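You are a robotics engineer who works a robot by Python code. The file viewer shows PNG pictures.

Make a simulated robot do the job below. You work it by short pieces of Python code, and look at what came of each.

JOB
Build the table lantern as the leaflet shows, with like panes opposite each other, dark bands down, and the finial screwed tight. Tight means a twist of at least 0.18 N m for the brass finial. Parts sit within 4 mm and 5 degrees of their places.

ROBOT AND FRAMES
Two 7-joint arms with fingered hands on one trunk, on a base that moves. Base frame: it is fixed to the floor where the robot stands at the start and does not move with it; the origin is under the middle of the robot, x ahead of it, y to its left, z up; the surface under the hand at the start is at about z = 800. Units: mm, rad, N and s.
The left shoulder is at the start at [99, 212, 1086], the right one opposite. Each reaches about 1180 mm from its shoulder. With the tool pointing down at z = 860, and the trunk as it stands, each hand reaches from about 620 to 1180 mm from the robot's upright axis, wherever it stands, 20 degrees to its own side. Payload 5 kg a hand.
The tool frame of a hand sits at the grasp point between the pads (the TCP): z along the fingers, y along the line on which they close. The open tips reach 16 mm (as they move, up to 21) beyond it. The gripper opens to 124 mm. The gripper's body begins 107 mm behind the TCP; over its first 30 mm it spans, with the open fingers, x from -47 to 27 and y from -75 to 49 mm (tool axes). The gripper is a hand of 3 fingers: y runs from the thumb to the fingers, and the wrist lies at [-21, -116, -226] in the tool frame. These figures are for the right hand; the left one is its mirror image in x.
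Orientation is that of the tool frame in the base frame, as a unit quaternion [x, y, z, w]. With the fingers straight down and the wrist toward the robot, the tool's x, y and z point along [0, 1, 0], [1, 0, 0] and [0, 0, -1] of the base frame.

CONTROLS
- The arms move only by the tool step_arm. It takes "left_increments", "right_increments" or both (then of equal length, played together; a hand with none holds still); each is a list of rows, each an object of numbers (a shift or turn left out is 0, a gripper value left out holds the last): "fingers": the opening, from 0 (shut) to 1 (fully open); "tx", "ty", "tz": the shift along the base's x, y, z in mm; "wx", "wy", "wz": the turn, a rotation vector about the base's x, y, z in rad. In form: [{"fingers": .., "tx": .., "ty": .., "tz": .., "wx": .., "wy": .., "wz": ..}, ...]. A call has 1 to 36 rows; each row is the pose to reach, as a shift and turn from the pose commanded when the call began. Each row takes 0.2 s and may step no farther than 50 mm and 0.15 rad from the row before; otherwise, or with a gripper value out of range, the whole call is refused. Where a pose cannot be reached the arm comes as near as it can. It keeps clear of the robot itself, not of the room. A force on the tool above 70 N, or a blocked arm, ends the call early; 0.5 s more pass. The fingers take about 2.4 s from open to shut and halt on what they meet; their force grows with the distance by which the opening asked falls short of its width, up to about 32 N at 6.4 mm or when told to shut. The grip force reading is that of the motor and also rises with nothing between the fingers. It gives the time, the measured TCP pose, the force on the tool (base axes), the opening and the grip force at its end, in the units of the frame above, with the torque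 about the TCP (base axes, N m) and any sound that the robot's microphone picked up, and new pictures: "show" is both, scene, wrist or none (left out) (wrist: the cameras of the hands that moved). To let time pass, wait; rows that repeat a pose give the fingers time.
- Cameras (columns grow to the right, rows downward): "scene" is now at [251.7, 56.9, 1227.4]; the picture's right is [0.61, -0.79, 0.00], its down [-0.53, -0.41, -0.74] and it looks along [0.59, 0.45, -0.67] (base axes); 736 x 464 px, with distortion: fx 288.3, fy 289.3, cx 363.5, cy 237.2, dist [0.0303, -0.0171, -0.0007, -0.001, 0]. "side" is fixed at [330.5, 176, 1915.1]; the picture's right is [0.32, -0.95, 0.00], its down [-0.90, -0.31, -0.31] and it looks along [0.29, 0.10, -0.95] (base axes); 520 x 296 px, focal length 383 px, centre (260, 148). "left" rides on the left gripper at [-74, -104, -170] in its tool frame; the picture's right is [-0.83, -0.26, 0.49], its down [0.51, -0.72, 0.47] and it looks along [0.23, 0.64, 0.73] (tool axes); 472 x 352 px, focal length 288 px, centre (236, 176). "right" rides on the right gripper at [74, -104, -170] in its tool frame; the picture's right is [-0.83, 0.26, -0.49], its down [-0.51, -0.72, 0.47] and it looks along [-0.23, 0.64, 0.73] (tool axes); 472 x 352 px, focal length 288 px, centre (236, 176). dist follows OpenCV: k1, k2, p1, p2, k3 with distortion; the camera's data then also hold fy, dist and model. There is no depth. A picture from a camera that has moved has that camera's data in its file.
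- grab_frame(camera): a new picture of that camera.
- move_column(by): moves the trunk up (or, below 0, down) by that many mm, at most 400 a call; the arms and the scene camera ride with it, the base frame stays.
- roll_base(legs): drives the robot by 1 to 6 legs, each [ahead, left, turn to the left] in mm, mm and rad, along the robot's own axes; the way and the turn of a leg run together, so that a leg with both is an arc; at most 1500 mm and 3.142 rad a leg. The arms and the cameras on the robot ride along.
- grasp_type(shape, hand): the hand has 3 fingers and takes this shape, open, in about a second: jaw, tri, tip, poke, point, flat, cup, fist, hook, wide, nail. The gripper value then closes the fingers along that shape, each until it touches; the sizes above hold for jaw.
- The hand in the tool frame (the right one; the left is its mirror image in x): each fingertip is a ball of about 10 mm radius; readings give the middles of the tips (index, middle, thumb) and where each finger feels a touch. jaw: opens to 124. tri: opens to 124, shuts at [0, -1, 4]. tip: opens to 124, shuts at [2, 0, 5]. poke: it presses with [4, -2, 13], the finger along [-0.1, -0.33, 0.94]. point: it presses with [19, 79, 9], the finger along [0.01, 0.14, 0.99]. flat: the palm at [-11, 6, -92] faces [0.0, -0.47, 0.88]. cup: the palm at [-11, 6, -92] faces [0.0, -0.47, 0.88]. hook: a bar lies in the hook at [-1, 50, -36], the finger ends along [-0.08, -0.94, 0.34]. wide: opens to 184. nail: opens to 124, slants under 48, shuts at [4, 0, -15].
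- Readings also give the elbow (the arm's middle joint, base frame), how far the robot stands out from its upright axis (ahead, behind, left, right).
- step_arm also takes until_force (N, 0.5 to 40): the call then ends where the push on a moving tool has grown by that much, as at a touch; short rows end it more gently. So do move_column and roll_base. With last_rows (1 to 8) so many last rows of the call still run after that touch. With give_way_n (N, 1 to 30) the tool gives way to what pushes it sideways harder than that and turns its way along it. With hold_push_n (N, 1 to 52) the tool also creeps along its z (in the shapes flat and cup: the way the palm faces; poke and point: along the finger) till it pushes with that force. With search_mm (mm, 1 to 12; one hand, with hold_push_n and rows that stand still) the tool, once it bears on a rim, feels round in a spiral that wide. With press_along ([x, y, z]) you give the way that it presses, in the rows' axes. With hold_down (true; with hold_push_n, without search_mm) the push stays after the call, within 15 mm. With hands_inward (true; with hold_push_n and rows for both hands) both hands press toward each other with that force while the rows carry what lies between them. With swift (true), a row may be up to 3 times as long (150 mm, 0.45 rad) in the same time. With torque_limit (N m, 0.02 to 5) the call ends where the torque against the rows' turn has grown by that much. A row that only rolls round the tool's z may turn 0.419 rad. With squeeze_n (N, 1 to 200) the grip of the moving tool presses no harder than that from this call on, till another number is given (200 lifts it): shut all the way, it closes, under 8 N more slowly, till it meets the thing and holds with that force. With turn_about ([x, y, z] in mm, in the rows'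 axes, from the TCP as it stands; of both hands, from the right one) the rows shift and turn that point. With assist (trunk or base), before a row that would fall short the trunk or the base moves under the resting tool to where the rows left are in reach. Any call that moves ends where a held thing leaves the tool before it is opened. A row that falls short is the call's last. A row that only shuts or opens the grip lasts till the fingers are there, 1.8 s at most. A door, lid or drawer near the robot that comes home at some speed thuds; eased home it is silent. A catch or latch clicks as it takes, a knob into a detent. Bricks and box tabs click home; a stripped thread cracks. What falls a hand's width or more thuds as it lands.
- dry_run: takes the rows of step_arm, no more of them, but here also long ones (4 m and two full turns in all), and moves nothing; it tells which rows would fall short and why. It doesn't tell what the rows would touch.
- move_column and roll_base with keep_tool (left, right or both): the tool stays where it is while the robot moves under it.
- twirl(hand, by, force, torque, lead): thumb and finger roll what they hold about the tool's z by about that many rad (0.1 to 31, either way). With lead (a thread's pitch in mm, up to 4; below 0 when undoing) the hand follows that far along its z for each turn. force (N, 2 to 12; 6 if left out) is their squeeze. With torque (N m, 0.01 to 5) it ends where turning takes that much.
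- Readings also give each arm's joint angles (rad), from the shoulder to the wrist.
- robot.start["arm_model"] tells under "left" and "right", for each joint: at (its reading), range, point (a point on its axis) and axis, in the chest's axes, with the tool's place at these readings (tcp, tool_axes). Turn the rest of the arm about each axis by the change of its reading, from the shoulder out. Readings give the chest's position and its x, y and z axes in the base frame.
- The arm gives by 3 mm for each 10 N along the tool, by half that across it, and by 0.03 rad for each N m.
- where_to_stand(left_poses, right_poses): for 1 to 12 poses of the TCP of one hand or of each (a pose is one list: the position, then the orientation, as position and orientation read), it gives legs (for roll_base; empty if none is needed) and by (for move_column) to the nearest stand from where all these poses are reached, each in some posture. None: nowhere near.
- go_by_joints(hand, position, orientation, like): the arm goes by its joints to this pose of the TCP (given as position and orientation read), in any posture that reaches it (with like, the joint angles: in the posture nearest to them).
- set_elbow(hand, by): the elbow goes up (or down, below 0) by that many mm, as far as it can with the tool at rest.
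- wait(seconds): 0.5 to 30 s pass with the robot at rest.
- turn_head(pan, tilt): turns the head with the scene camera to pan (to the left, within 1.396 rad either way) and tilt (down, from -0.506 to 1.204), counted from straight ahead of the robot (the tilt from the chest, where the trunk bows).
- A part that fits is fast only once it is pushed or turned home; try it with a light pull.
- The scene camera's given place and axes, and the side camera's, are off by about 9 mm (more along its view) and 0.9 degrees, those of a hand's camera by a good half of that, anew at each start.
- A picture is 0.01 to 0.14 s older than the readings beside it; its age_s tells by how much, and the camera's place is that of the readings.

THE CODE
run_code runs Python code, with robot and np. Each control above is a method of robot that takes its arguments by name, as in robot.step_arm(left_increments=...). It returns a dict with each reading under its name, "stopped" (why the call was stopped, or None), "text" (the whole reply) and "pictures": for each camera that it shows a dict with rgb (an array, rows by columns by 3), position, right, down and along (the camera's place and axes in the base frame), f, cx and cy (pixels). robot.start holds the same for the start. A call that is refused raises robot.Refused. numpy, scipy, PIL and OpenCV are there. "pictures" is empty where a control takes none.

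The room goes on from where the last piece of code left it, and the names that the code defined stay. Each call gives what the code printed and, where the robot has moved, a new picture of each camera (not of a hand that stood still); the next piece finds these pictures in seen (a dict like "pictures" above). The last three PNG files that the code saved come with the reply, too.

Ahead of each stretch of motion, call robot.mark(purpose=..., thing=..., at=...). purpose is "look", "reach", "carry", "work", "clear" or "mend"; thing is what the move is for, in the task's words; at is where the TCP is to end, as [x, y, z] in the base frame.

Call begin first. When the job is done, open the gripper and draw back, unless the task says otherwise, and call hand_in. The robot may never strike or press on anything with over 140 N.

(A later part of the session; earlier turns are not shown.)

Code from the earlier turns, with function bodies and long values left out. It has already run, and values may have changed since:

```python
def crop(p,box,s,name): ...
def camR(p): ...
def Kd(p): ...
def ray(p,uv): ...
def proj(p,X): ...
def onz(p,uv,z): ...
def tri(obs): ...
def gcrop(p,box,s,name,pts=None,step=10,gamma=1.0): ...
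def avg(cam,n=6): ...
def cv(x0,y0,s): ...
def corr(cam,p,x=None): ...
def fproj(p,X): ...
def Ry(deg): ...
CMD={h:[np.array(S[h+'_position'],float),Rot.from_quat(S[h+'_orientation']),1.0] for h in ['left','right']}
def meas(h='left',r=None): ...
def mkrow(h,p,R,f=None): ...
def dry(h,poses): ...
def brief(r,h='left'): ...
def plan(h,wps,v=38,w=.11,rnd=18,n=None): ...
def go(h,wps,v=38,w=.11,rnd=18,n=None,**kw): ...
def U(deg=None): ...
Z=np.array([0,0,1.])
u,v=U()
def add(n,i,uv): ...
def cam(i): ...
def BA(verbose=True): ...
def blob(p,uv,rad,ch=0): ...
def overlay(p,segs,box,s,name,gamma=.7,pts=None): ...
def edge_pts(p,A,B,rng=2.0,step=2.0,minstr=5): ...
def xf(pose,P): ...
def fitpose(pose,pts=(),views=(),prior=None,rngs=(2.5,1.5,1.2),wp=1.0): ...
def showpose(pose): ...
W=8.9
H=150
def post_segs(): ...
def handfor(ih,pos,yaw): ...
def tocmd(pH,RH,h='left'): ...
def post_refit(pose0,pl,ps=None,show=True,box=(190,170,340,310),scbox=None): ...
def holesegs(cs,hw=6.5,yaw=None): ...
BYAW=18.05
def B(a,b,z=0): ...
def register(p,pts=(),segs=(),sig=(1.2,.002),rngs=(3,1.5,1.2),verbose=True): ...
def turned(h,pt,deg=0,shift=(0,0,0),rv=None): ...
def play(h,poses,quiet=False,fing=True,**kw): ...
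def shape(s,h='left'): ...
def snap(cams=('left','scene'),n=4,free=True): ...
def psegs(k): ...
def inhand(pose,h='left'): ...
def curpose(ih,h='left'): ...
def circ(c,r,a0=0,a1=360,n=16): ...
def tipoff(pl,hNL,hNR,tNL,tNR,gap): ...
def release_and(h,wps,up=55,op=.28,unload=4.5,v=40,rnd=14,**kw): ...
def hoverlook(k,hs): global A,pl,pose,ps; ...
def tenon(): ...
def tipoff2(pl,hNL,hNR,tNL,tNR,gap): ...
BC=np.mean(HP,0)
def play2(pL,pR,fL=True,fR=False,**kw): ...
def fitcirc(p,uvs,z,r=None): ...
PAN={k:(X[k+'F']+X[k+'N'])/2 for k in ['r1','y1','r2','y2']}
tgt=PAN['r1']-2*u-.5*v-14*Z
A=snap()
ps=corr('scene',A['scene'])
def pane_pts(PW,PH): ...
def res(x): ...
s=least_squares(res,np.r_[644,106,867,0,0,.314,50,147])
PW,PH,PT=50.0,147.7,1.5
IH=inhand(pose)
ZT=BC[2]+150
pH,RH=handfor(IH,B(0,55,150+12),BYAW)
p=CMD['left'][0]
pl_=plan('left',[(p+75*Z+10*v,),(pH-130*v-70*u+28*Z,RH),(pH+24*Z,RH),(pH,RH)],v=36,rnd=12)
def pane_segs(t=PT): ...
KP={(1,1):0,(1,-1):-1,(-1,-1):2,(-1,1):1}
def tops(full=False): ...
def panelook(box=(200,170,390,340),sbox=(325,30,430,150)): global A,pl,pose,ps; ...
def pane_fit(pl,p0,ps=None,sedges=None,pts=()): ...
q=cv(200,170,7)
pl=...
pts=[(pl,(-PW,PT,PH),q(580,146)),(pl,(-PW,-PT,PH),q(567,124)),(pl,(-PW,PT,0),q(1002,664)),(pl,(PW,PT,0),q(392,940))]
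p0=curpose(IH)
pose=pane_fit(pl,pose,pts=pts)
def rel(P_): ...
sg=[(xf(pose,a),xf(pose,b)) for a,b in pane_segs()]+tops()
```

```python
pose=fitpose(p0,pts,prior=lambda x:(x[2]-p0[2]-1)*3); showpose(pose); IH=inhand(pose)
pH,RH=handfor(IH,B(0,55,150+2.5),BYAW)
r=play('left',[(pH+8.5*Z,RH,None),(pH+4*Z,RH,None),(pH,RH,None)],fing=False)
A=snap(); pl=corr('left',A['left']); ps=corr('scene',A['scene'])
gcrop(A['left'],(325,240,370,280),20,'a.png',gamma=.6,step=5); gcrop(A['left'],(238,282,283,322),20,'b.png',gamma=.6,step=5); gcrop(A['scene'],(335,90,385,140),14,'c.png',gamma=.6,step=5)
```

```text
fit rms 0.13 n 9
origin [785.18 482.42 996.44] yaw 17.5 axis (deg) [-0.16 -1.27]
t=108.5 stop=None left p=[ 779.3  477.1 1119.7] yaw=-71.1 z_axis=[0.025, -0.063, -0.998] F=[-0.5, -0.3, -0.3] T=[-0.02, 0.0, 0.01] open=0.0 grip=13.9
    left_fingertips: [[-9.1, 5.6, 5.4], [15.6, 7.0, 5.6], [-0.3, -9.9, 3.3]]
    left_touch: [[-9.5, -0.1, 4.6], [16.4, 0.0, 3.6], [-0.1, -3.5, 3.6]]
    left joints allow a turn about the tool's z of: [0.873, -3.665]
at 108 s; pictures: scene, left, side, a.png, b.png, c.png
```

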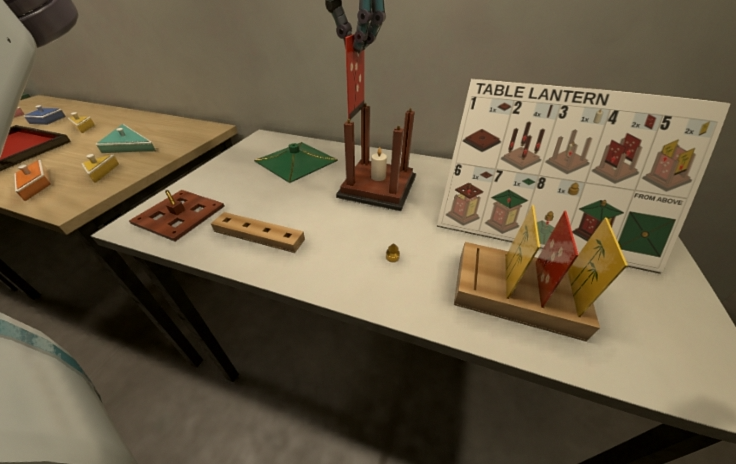

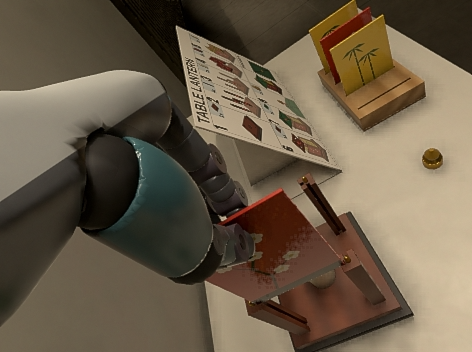

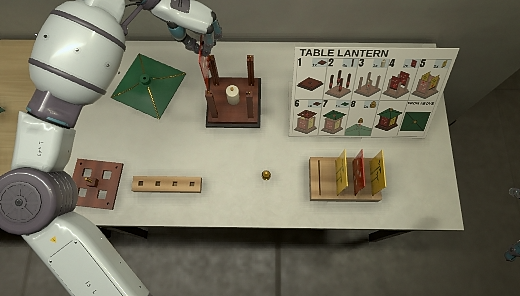

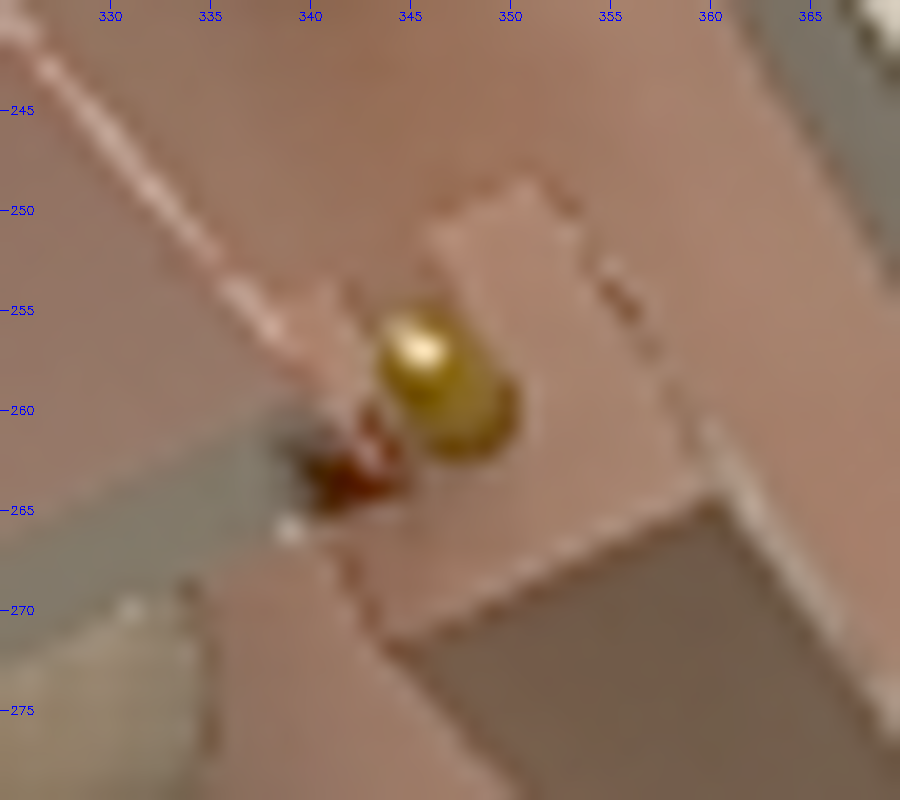

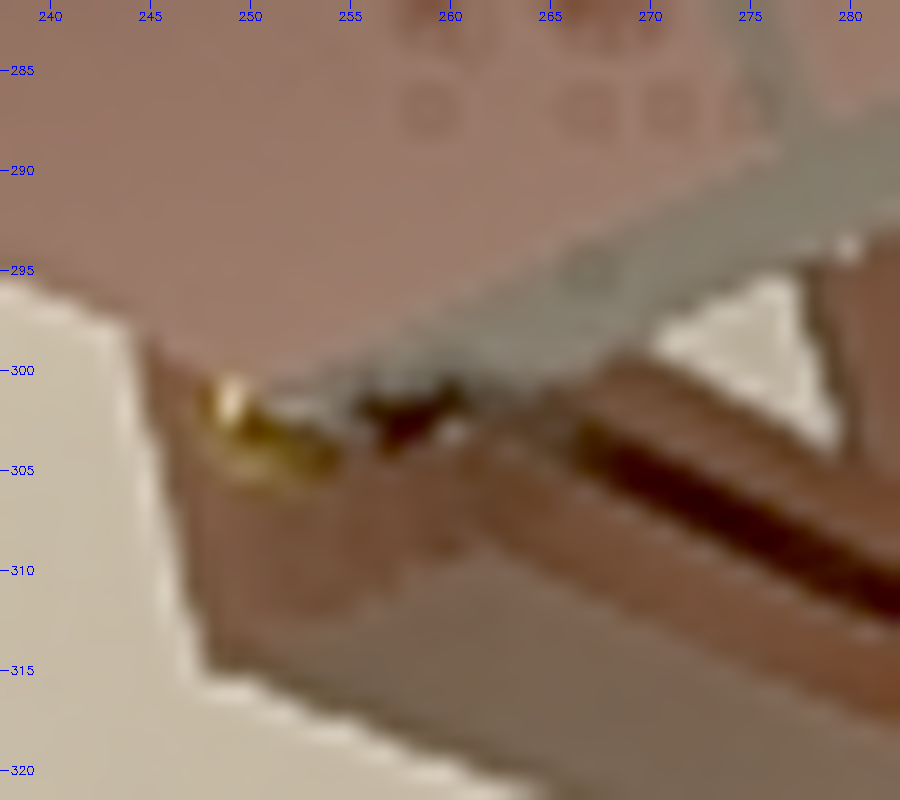

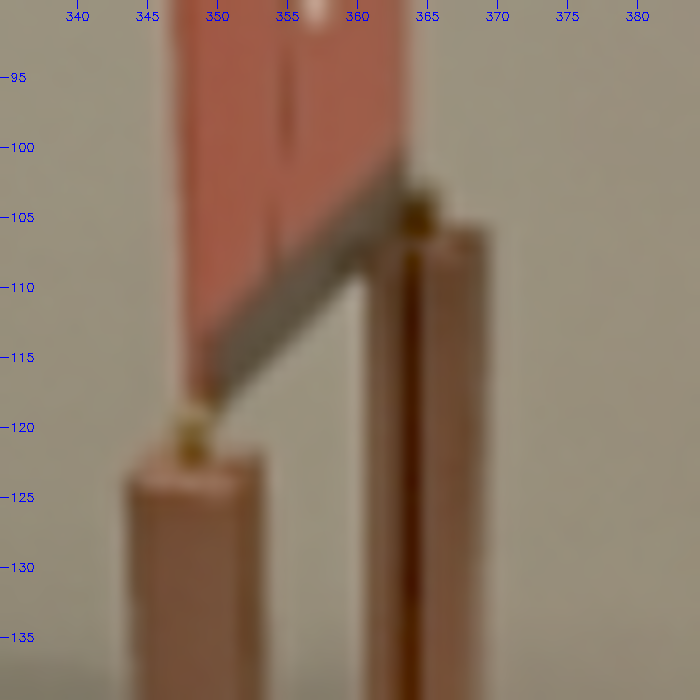

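```python
qa=cv(325,240,20); qb=cv(238,282,20)
gcrop(A['left'],(200,170,390,340),7,'a.png',gamma=.6)
pl=register(pl,[(B(-55-W,55+W,H),qa(720,497)),(B(-55+W,55+W,H),qa(390,650)),(B(55+W,55+W,H),qb(205,668))],[(B(-55-W,55+W,5),B(-55-W,55+W,145)),(B(55+W,55+W,25),B(55+W,55+W,145))],rngs=(1.5,1))
p0=curpose(IH)
pose=fitpose(p0,[],[(pl,[((-PW+8,PT,0),(PW-12,PT,0)),((PW,PT,20),(PW,PT,75)),((-PW,-PT,60),(-PW,-PT,PH-4)),((-PW+2,-PT,PH),(-25,-PT,PH))])],prior=lambda x:np.r_[(x[2]-p0[2])*5,(x[3:]-p0[3:])*50],rngs=(1.5,1.2,1)); showpose(pose)
print(rel(xf(pose,(-PW,0,0))),rel(xf(pose,(PW,0,0))),rel(xf(pose,(0,0,PH))))
sg=[(xf(pose,a),xf(pose,b)) for a,b in pane_segs()]+tops()
overlay(pl,sg,(240,240,375,325),10,'b.png',gamma=.6); overlay(ps,sg,(335,90,385,140),14,'c.png',gamma=.6)
```

```text
register [ 0.19  1.16 -0.01] [-0.23 -0.44 -0.04] rms 0.13
fit rms 0.17 n 105
origin [782.09 480.57 985.93] yaw 18.0 axis (deg) [ 0.32 -0.01]
[-50.19  56.74   2.75] [49.81 56.76  2.22] [  0.59  56.46 150.18]
at 108 s; pictures: a.png, b.png, c.png
```

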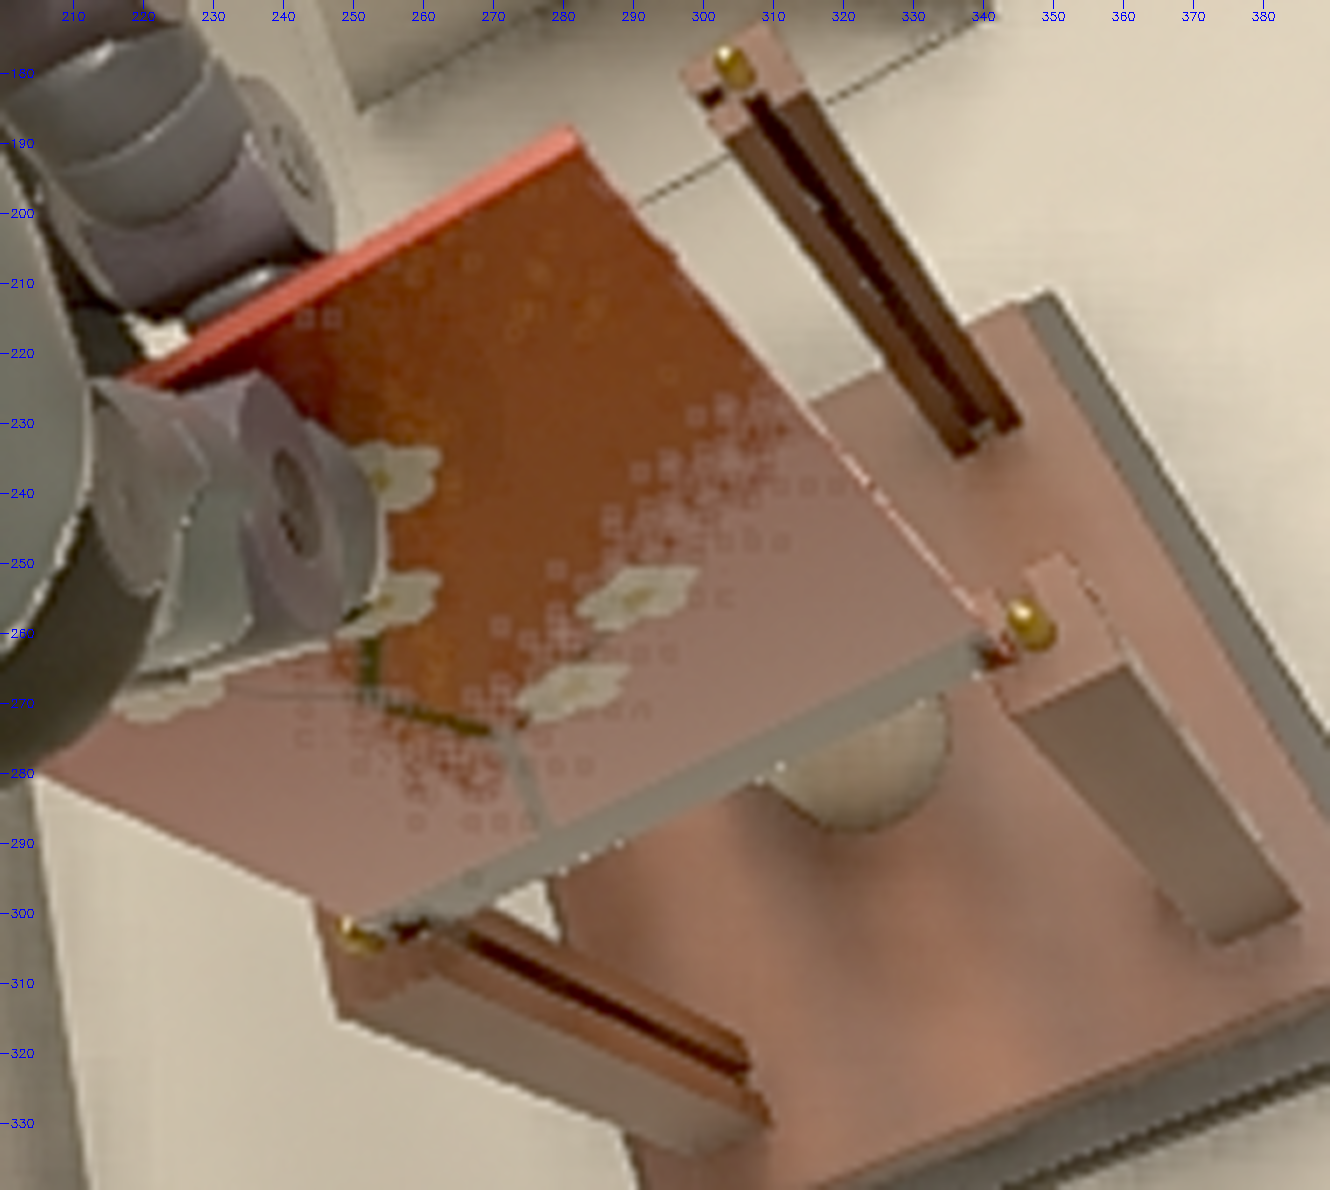

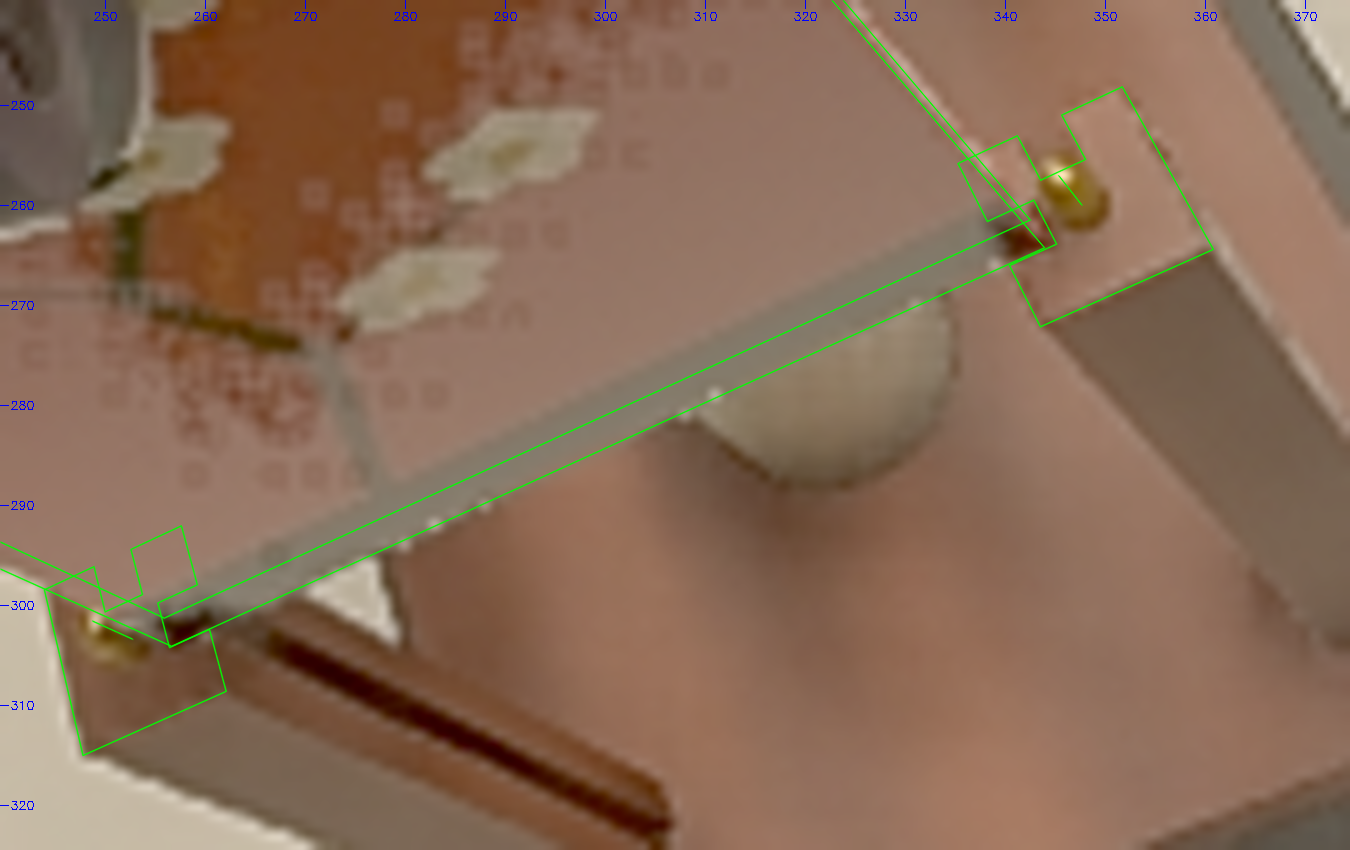

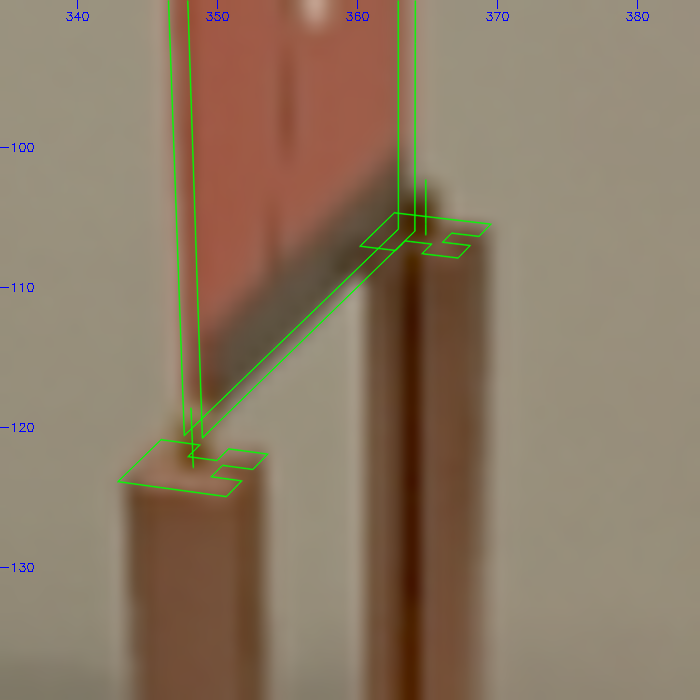

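```python
p1=CMD['left'][0]-1.8*v+.2*u; R1=CMD['left'][1]
def slide(p1,R1,tot=158,F=4):
    dz=[0,1.5,3.5,6,10,15]+list(np.arange(25,tot-12,15))+[tot-10,tot-6,tot-3,tot]
    r=play('left',[(p1-d*Z,R1,None) for d in dz],fing=False,until_force=F); print('sank',p1[2]-CMD['left'][0][2]); return r
r=slide(p1,R1)
A=snap(n=2,free=False); gcrop(A['left'],(170,130,390,340),5,'a.png',gamma=.6); gcrop(A['scene'],(325,80,430,205),7,'c.png',gamma=.6)
```

```text
t=116.2 stop=stopped in row 19 (left hand): the force on the tool changed by as much as was asked; the commanded pose now lies on the row's line, as far along as the tool got left p=[780.2 474.  967.7] yaw=-71.2 z_axis=[0.026, -0.061, -0.998] F=[-0.8, 0.7, 1.2] T=[-0.01, -0.03, 0.02] open=0.0 grip=13.7
    left_fingertips: [[-9.1, 5.6, 5.4], [14.6, 7.1, 5.0], [-0.2, -13.0, 2.6]]
    left_touch: [[-8.9, -0.9, 5.4], [15.2, -1.0, 5.4], [0.4, -3.9, 4.1]]
    left joints allow a turn about the tool's z of: [1.745, -4.189]
    stopped in row 19 (left hand): the force on the tool changed by as much as was asked; the commanded pose now lies on the row's line, as far along as the tool got
sank 152.0
at 116 s; pictures: scene, left, side, a.png, c.png
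```

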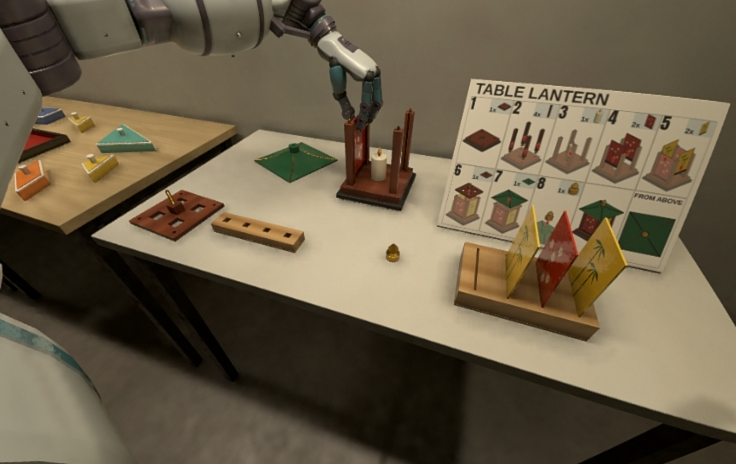

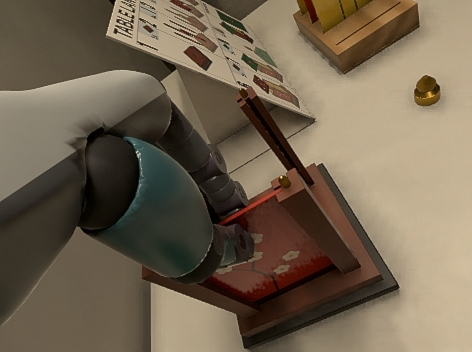

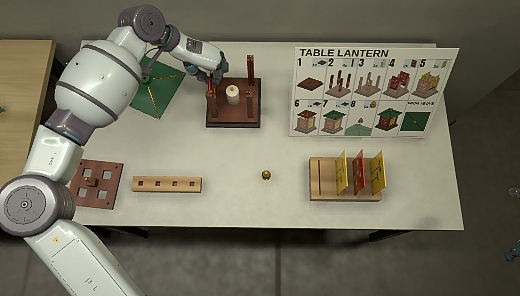

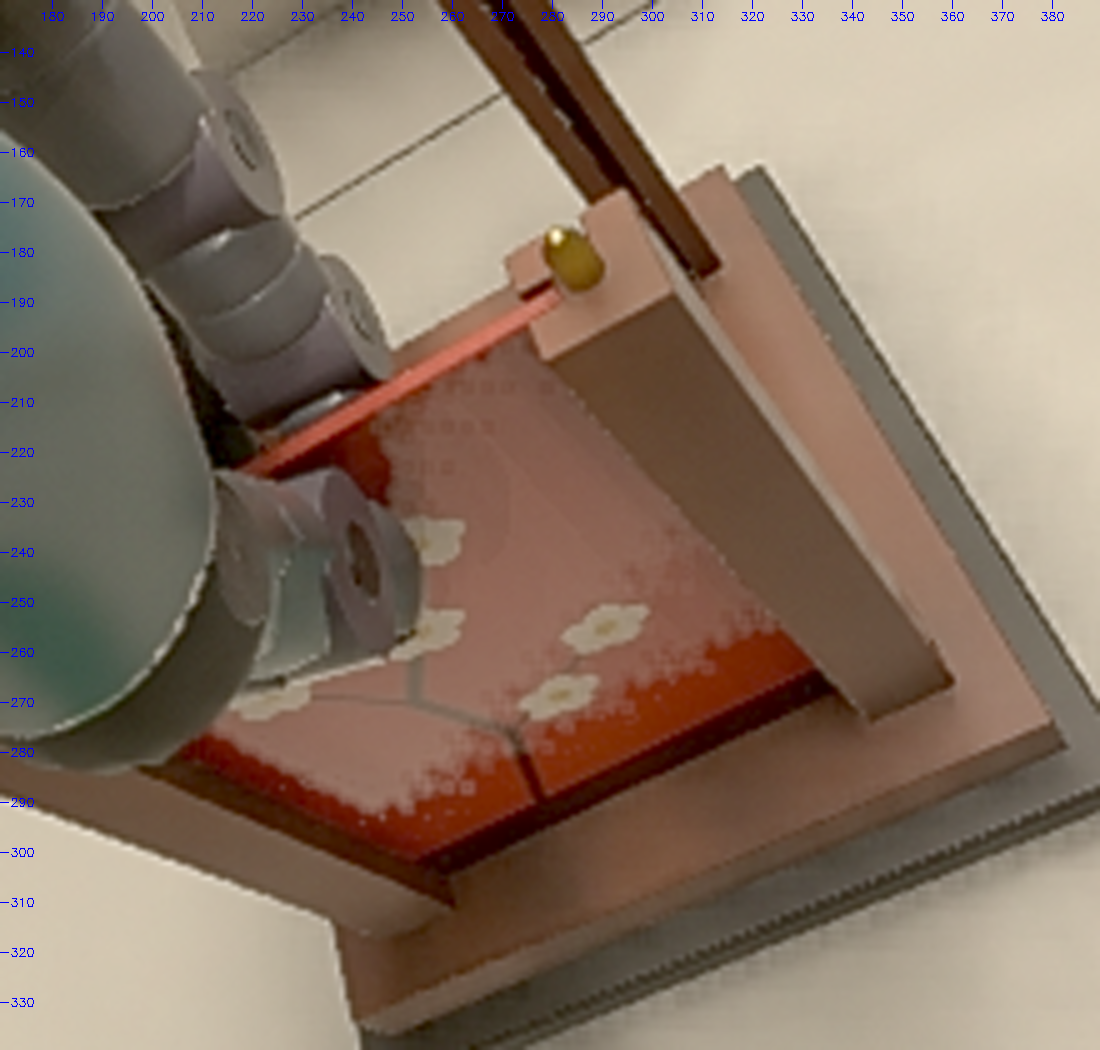

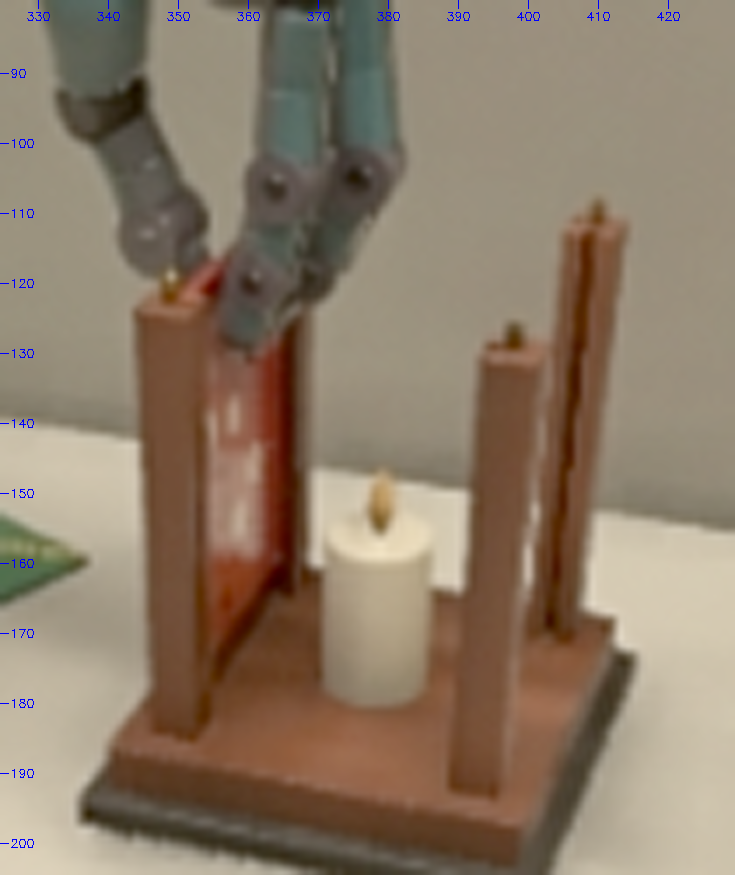

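```python
def fetch_pane(k,name,prev,yaw_mid=None):
    global tgt
    p,R=CMD['left'][0],CMD['left'][1]
    robot.mark(purpose='clear',thing=prev,at=(p+60*Z).tolist())
    play('left',[(p,R,.2)],quiet=True)
    tgt=PAN[k]-2*u-1.0*v-14*Z
    robot.mark(purpose='reach',thing=name,at=tgt.tolist())
    wps=[(p+68*Z,R,.2)]+([(np.array([700,290,1050.]),Ry(yaw_mid),.2)] if yaw_mid is not None else [])+[(tgt+88*Z+15*v,Ry(-72),.15),(tgt+34*Z,Ry(-72),.14)]
    r=go('left',wps,v=40,w=.125,rnd=11,quiet=True)
    if r['stopped']: brief(r); return r
    r=play('left',[(tgt+d*Z,Ry(-72),None) for d in [26,18,10,4,0]],fing=False,until_force=4)
    return r
r=fetch_pane('r2','second red pane','first red pane')
A=snap(n=2); gcrop(A['left'],(170,130,390,340),4,'a.png',gamma=.6); gcrop(A['scene'],(480,120,640,320),5,'c.png',gamma=.6)
```

```text
t=123.0 stop=None left p=[672.    9.6 938.3] yaw=-72.2 z_axis=[0.005, -0.005, -1.0] F=[0.7, 0.6, 0.6] T=[-0.01, -0.01, -0.02] open=17.5 grip=0.0
    left_fingertips: [[-9.4, 18.7, 5.5], [15.7, 18.2, 5.3], [-0.8, -19.8, 3.5]]
    left joints allow a turn about the tool's z of: [1.047, -1.396]
at 123 s; pictures: scene, left, side, a.png, c.png
```

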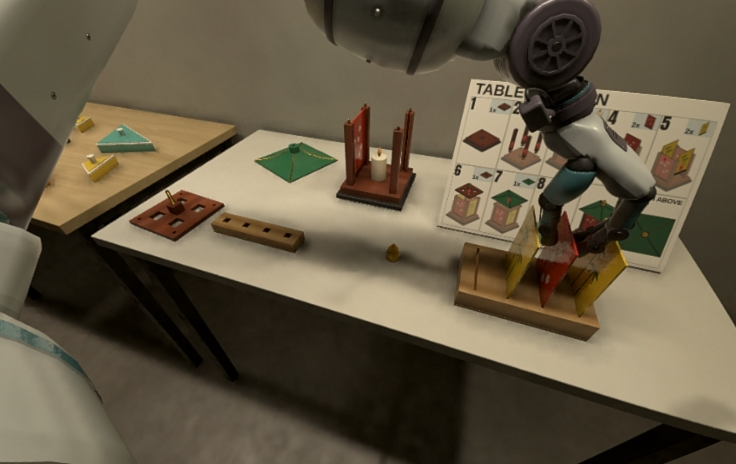

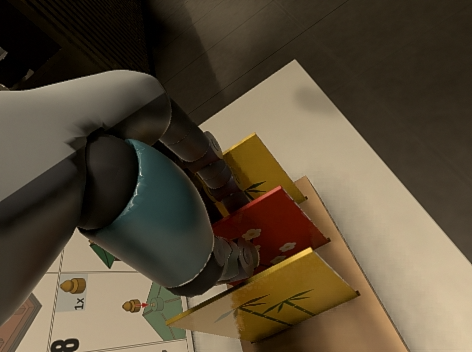

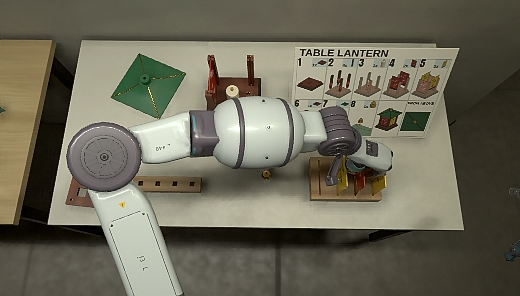

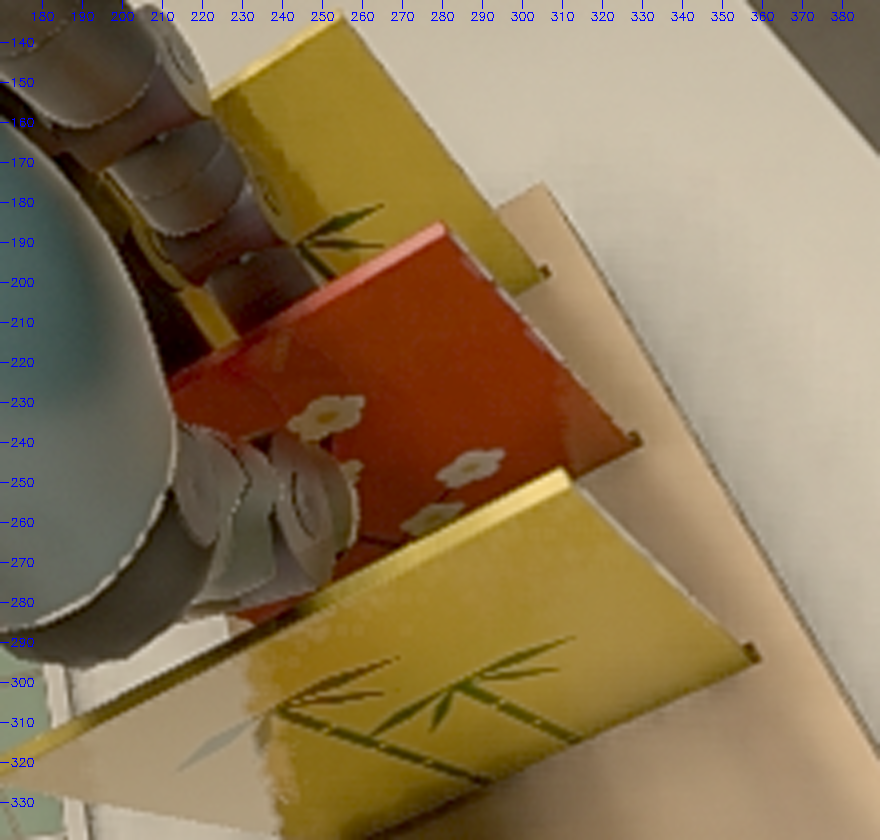

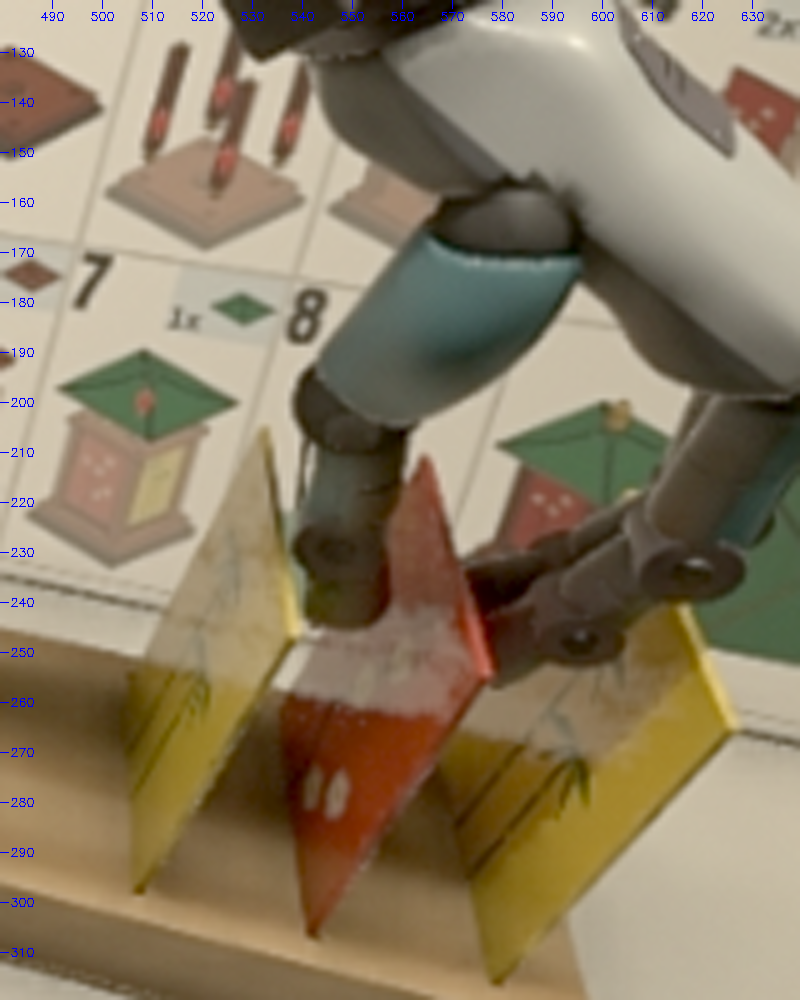

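```python
def carry_pane(name,dest,yaw,mid):
    global pH,RH
    play('left',[(tgt,Ry(-72),0.0)],squeeze_n=14,quiet=True)
    pH,RH=handfor(IH,dest+(150+12)*Z,yaw)
    robot.mark(purpose='carry',thing=name,at=(pH-162*Z).tolist())
    up=[(tgt+dz*Z,Ry(-72),None) for dz in [5,16,34,58]]
    c0=CMD['left'][0].copy(); CMD['left'][0]=tgt+58*Z
    rest=plan('left',[(tgt+190*Z,)]+mid(pH,RH)+[(pH+26*Z,RH),(pH,RH)],v=38,w=.12,rnd=12); CMD['left'][0]=c0
    d0=rest[0][0]-up[-1][0]
    print(np.array([[(a-BC)@u,(a-BC)@v,a[2]-IH[0][2]] for a,_,_ in up+rest]).round().T)
    return play('left',up+rest,fing=False)
r=carry_pane('second red pane',B(0,-55),BYAW,lambda pH,RH:[(pH-110*u-90*v+30*Z,RH)])
panelook(sbox=(365,30,450,150))
```

```text
[[-250. -250. -250. -250. -250. -250. -250. -250. -239. -220. -200. -180. -160. -140. -120.  -94.  -65.  -37.  -10.   -4.   -4.]
 [-358. -358. -358. -358. -358. -358. -358. -357. -341. -311. -280. -249. -218. -187. -156. -131. -107.  -84.  -62.  -57.  -57.]
 [ 810.  821.  839.  863.  875.  904.  941.  977.  997. 1002. 1007. 1011. 1016. 1020. 1024. 1025. 1024. 1023. 1020. 1004.  996.]]
t=129.4 stop=None left p=[ 814.8  372.7 1128.9] yaw=-71.3 z_axis=[0.025, -0.067, -0.997] F=[-0.4, -0.8, -0.7] T=[0.01, -0.01, 0.03] open=0.0 grip=13.9
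    left_fingertips: [[-8.5, 6.2, 5.1], [16.9, 7.2, 5.0], [0.0, -11.8, 2.5]]
    left_touch: [[-8.1, -1.1, 5.3], [16.2, -1.4, 4.0], [-0.1, -4.4, 3.9]]
    left joints allow a turn about the tool's z of: [0.873, -3.142]
at 129 s; pictures: scene, left, side, a.png, b.png, c.png
```

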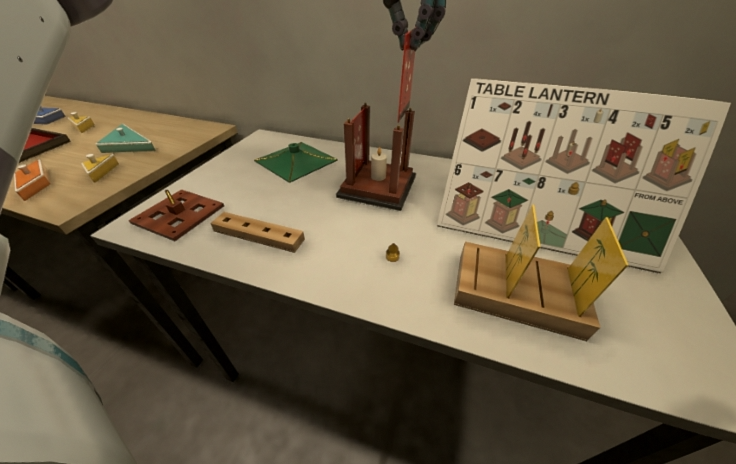

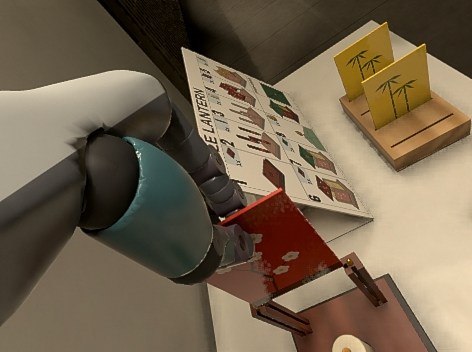

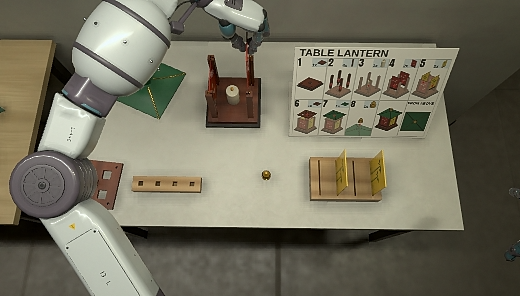

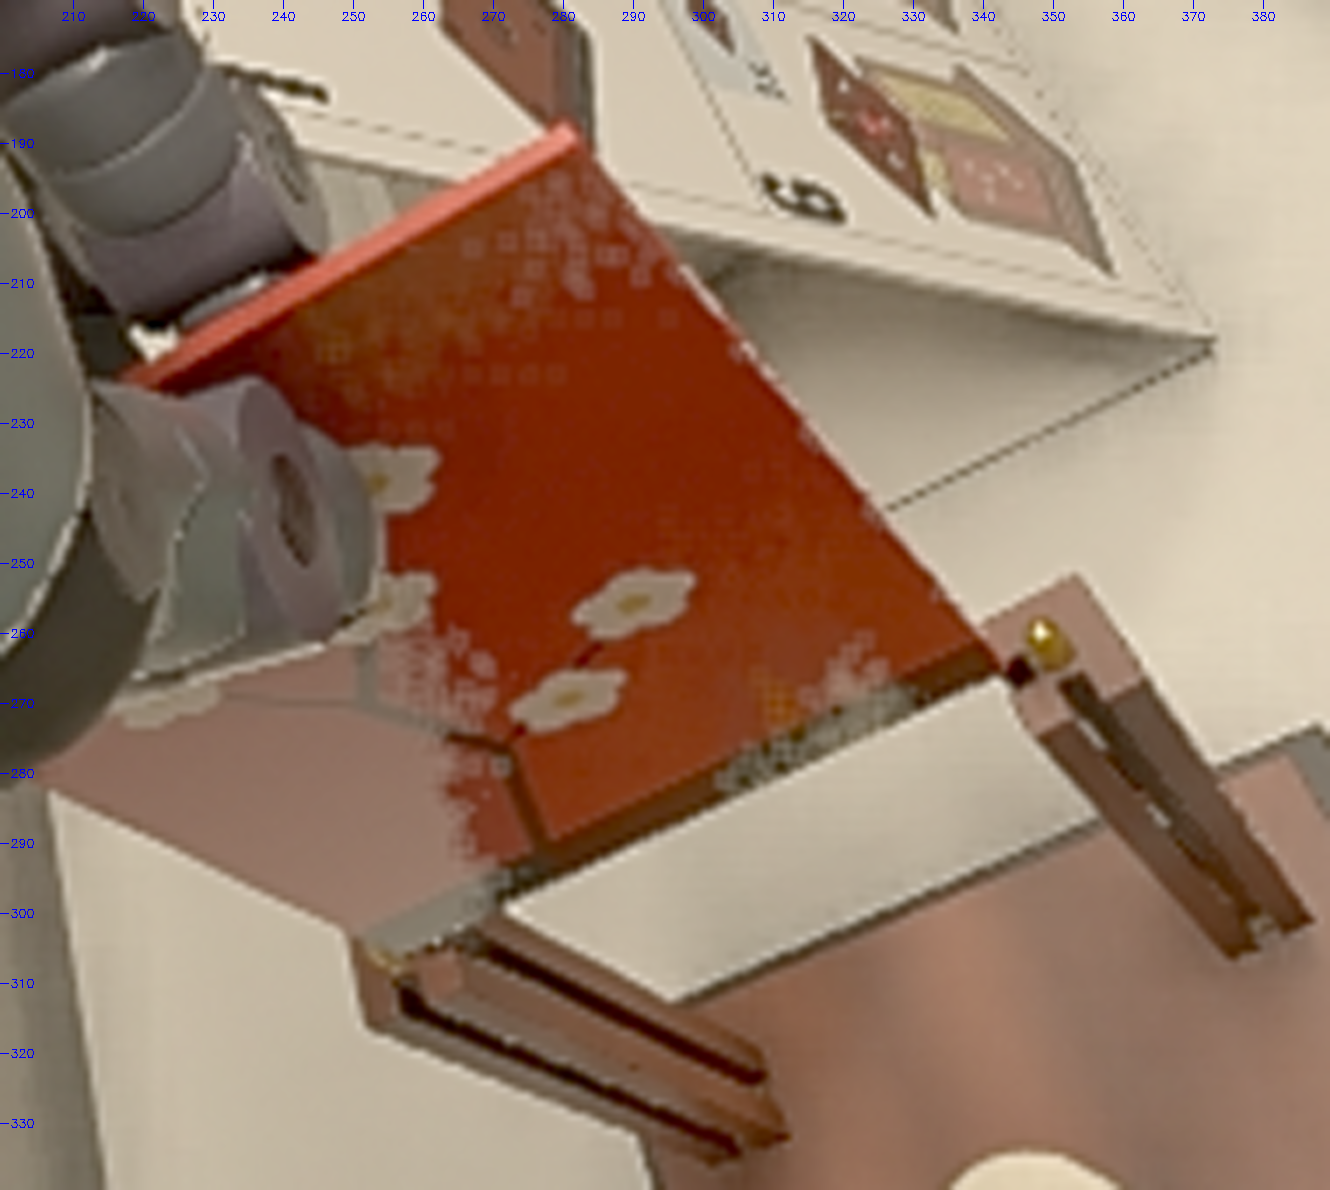

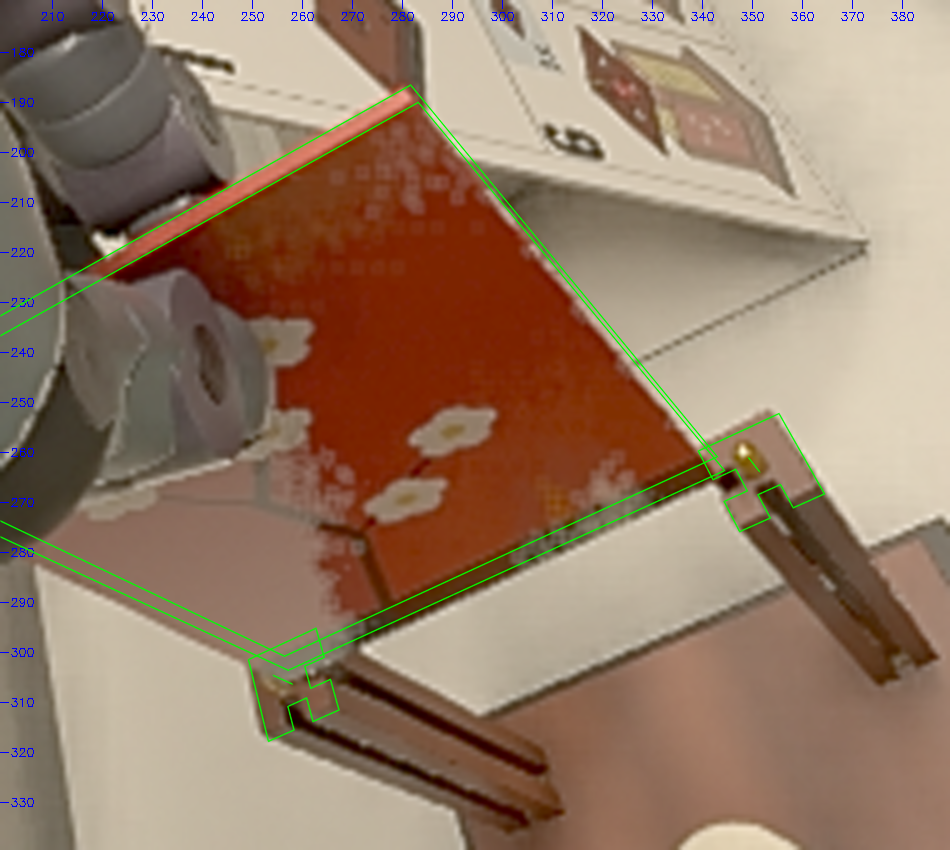

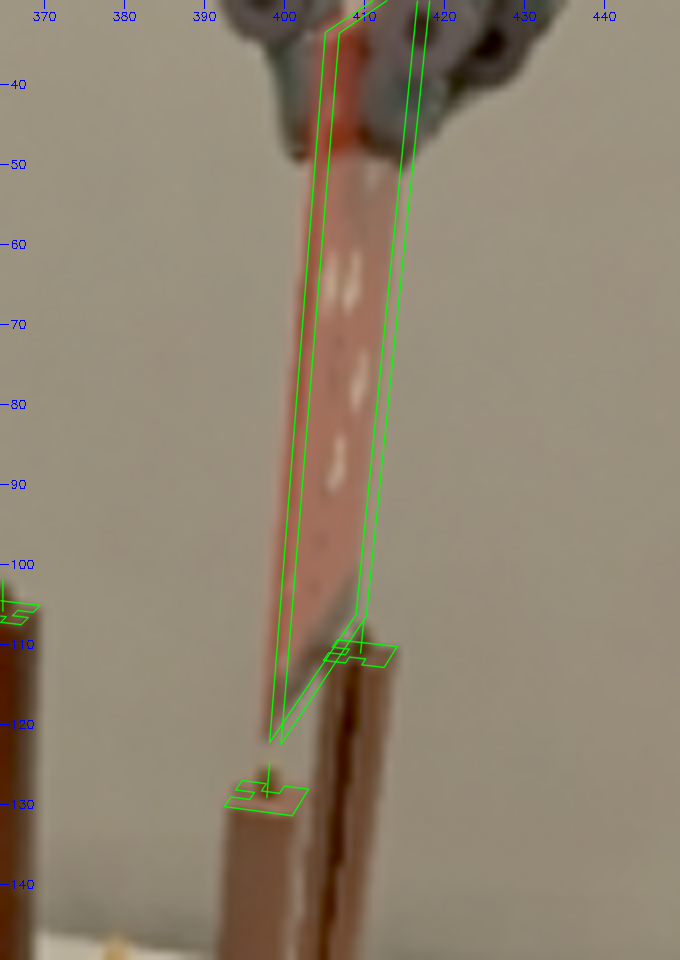

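```python
q=cv(200,170,7)
pl=register(pl,[(B(-55-W,-55-W,H),q(1076,573)),(B(-55-W,-55+W,H),q(1145,685)),(B(-55+W,-55+W,H),q(1033,737)),(B(55+W,-55+W,H),q(368,1025))])
pts=[(pl,(-PW,PT,PH),q(578,145)),(pl,(-PW,-PT,PH),q(565,119)),(pl,(-PW,PT,0),q(1003,672)),(pl,(PW,PT,0),q(393,960))]
p0=curpose(IH)
pose=fitpose(p0,pts,prior=lambda x:(x[2]-p0[2])*3); showpose(pose)
a_,b_=rel(xf(pose,(-PW,0,0))),rel(xf(pose,(PW,0,0))); print(a_,b_,rel(xf(pose,(0,0,PH))))
m_=(a_+b_)/2; dy=np.degrees(np.arctan2(b_[1]-a_[1],100))
p1,R1=turned('left',pose[:3],-dy,-m_[0]*u-(m_[1]+55)*v+(2.5-m_[2])*Z)
r=play('left',[(p1+8.5*Z,R1,None),(p1+4*Z,R1,None),(p1,R1,None)],fing=False)
A=snap(); pl=corr('left',A['left']); ps=corr('scene',A['scene'])
gcrop(A['left'],(325,240,370,280),20,'a.png',gamma=.6,step=5); gcrop(A['left'],(238,282,283,322),20,'b.png',gamma=.6,step=5)
```

```text
register [ 0.57  0.43 -0.85] [ 1.29 -0.33  1.5 ] rms 0.49
fit rms 0.1 n 9
origin [817.42 377.89 995.45] yaw 19.1 axis (deg) [-0.27 -0.79]
[-48.31 -52.78  11.55] [ 51.67 -50.88  12.45] [  0.39 -53.55 159.69]
t=130.5 stop=None left p=[ 813.   368.7 1118.6] yaw=-72.2 z_axis=[0.025, -0.067, -0.997] F=[0.1, 0.4, 0.2] T=[-0.01, 0.02, 0.0] open=0.0 grip=14.2
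    left_fingertips: [[-8.5, 6.2, 5.1], [16.9, 7.2, 5.0], [0.0, -11.8, 2.5]]
    left_touch: [[-8.0, -1.5, 5.2], [15.8, -1.4, 3.9], [0.2, -4.0, 4.1]]
    left joints allow a turn about the tool's z of: [1.047, -3.142]
at 130 s; pictures: scene, left, side, a.png, b.png
```

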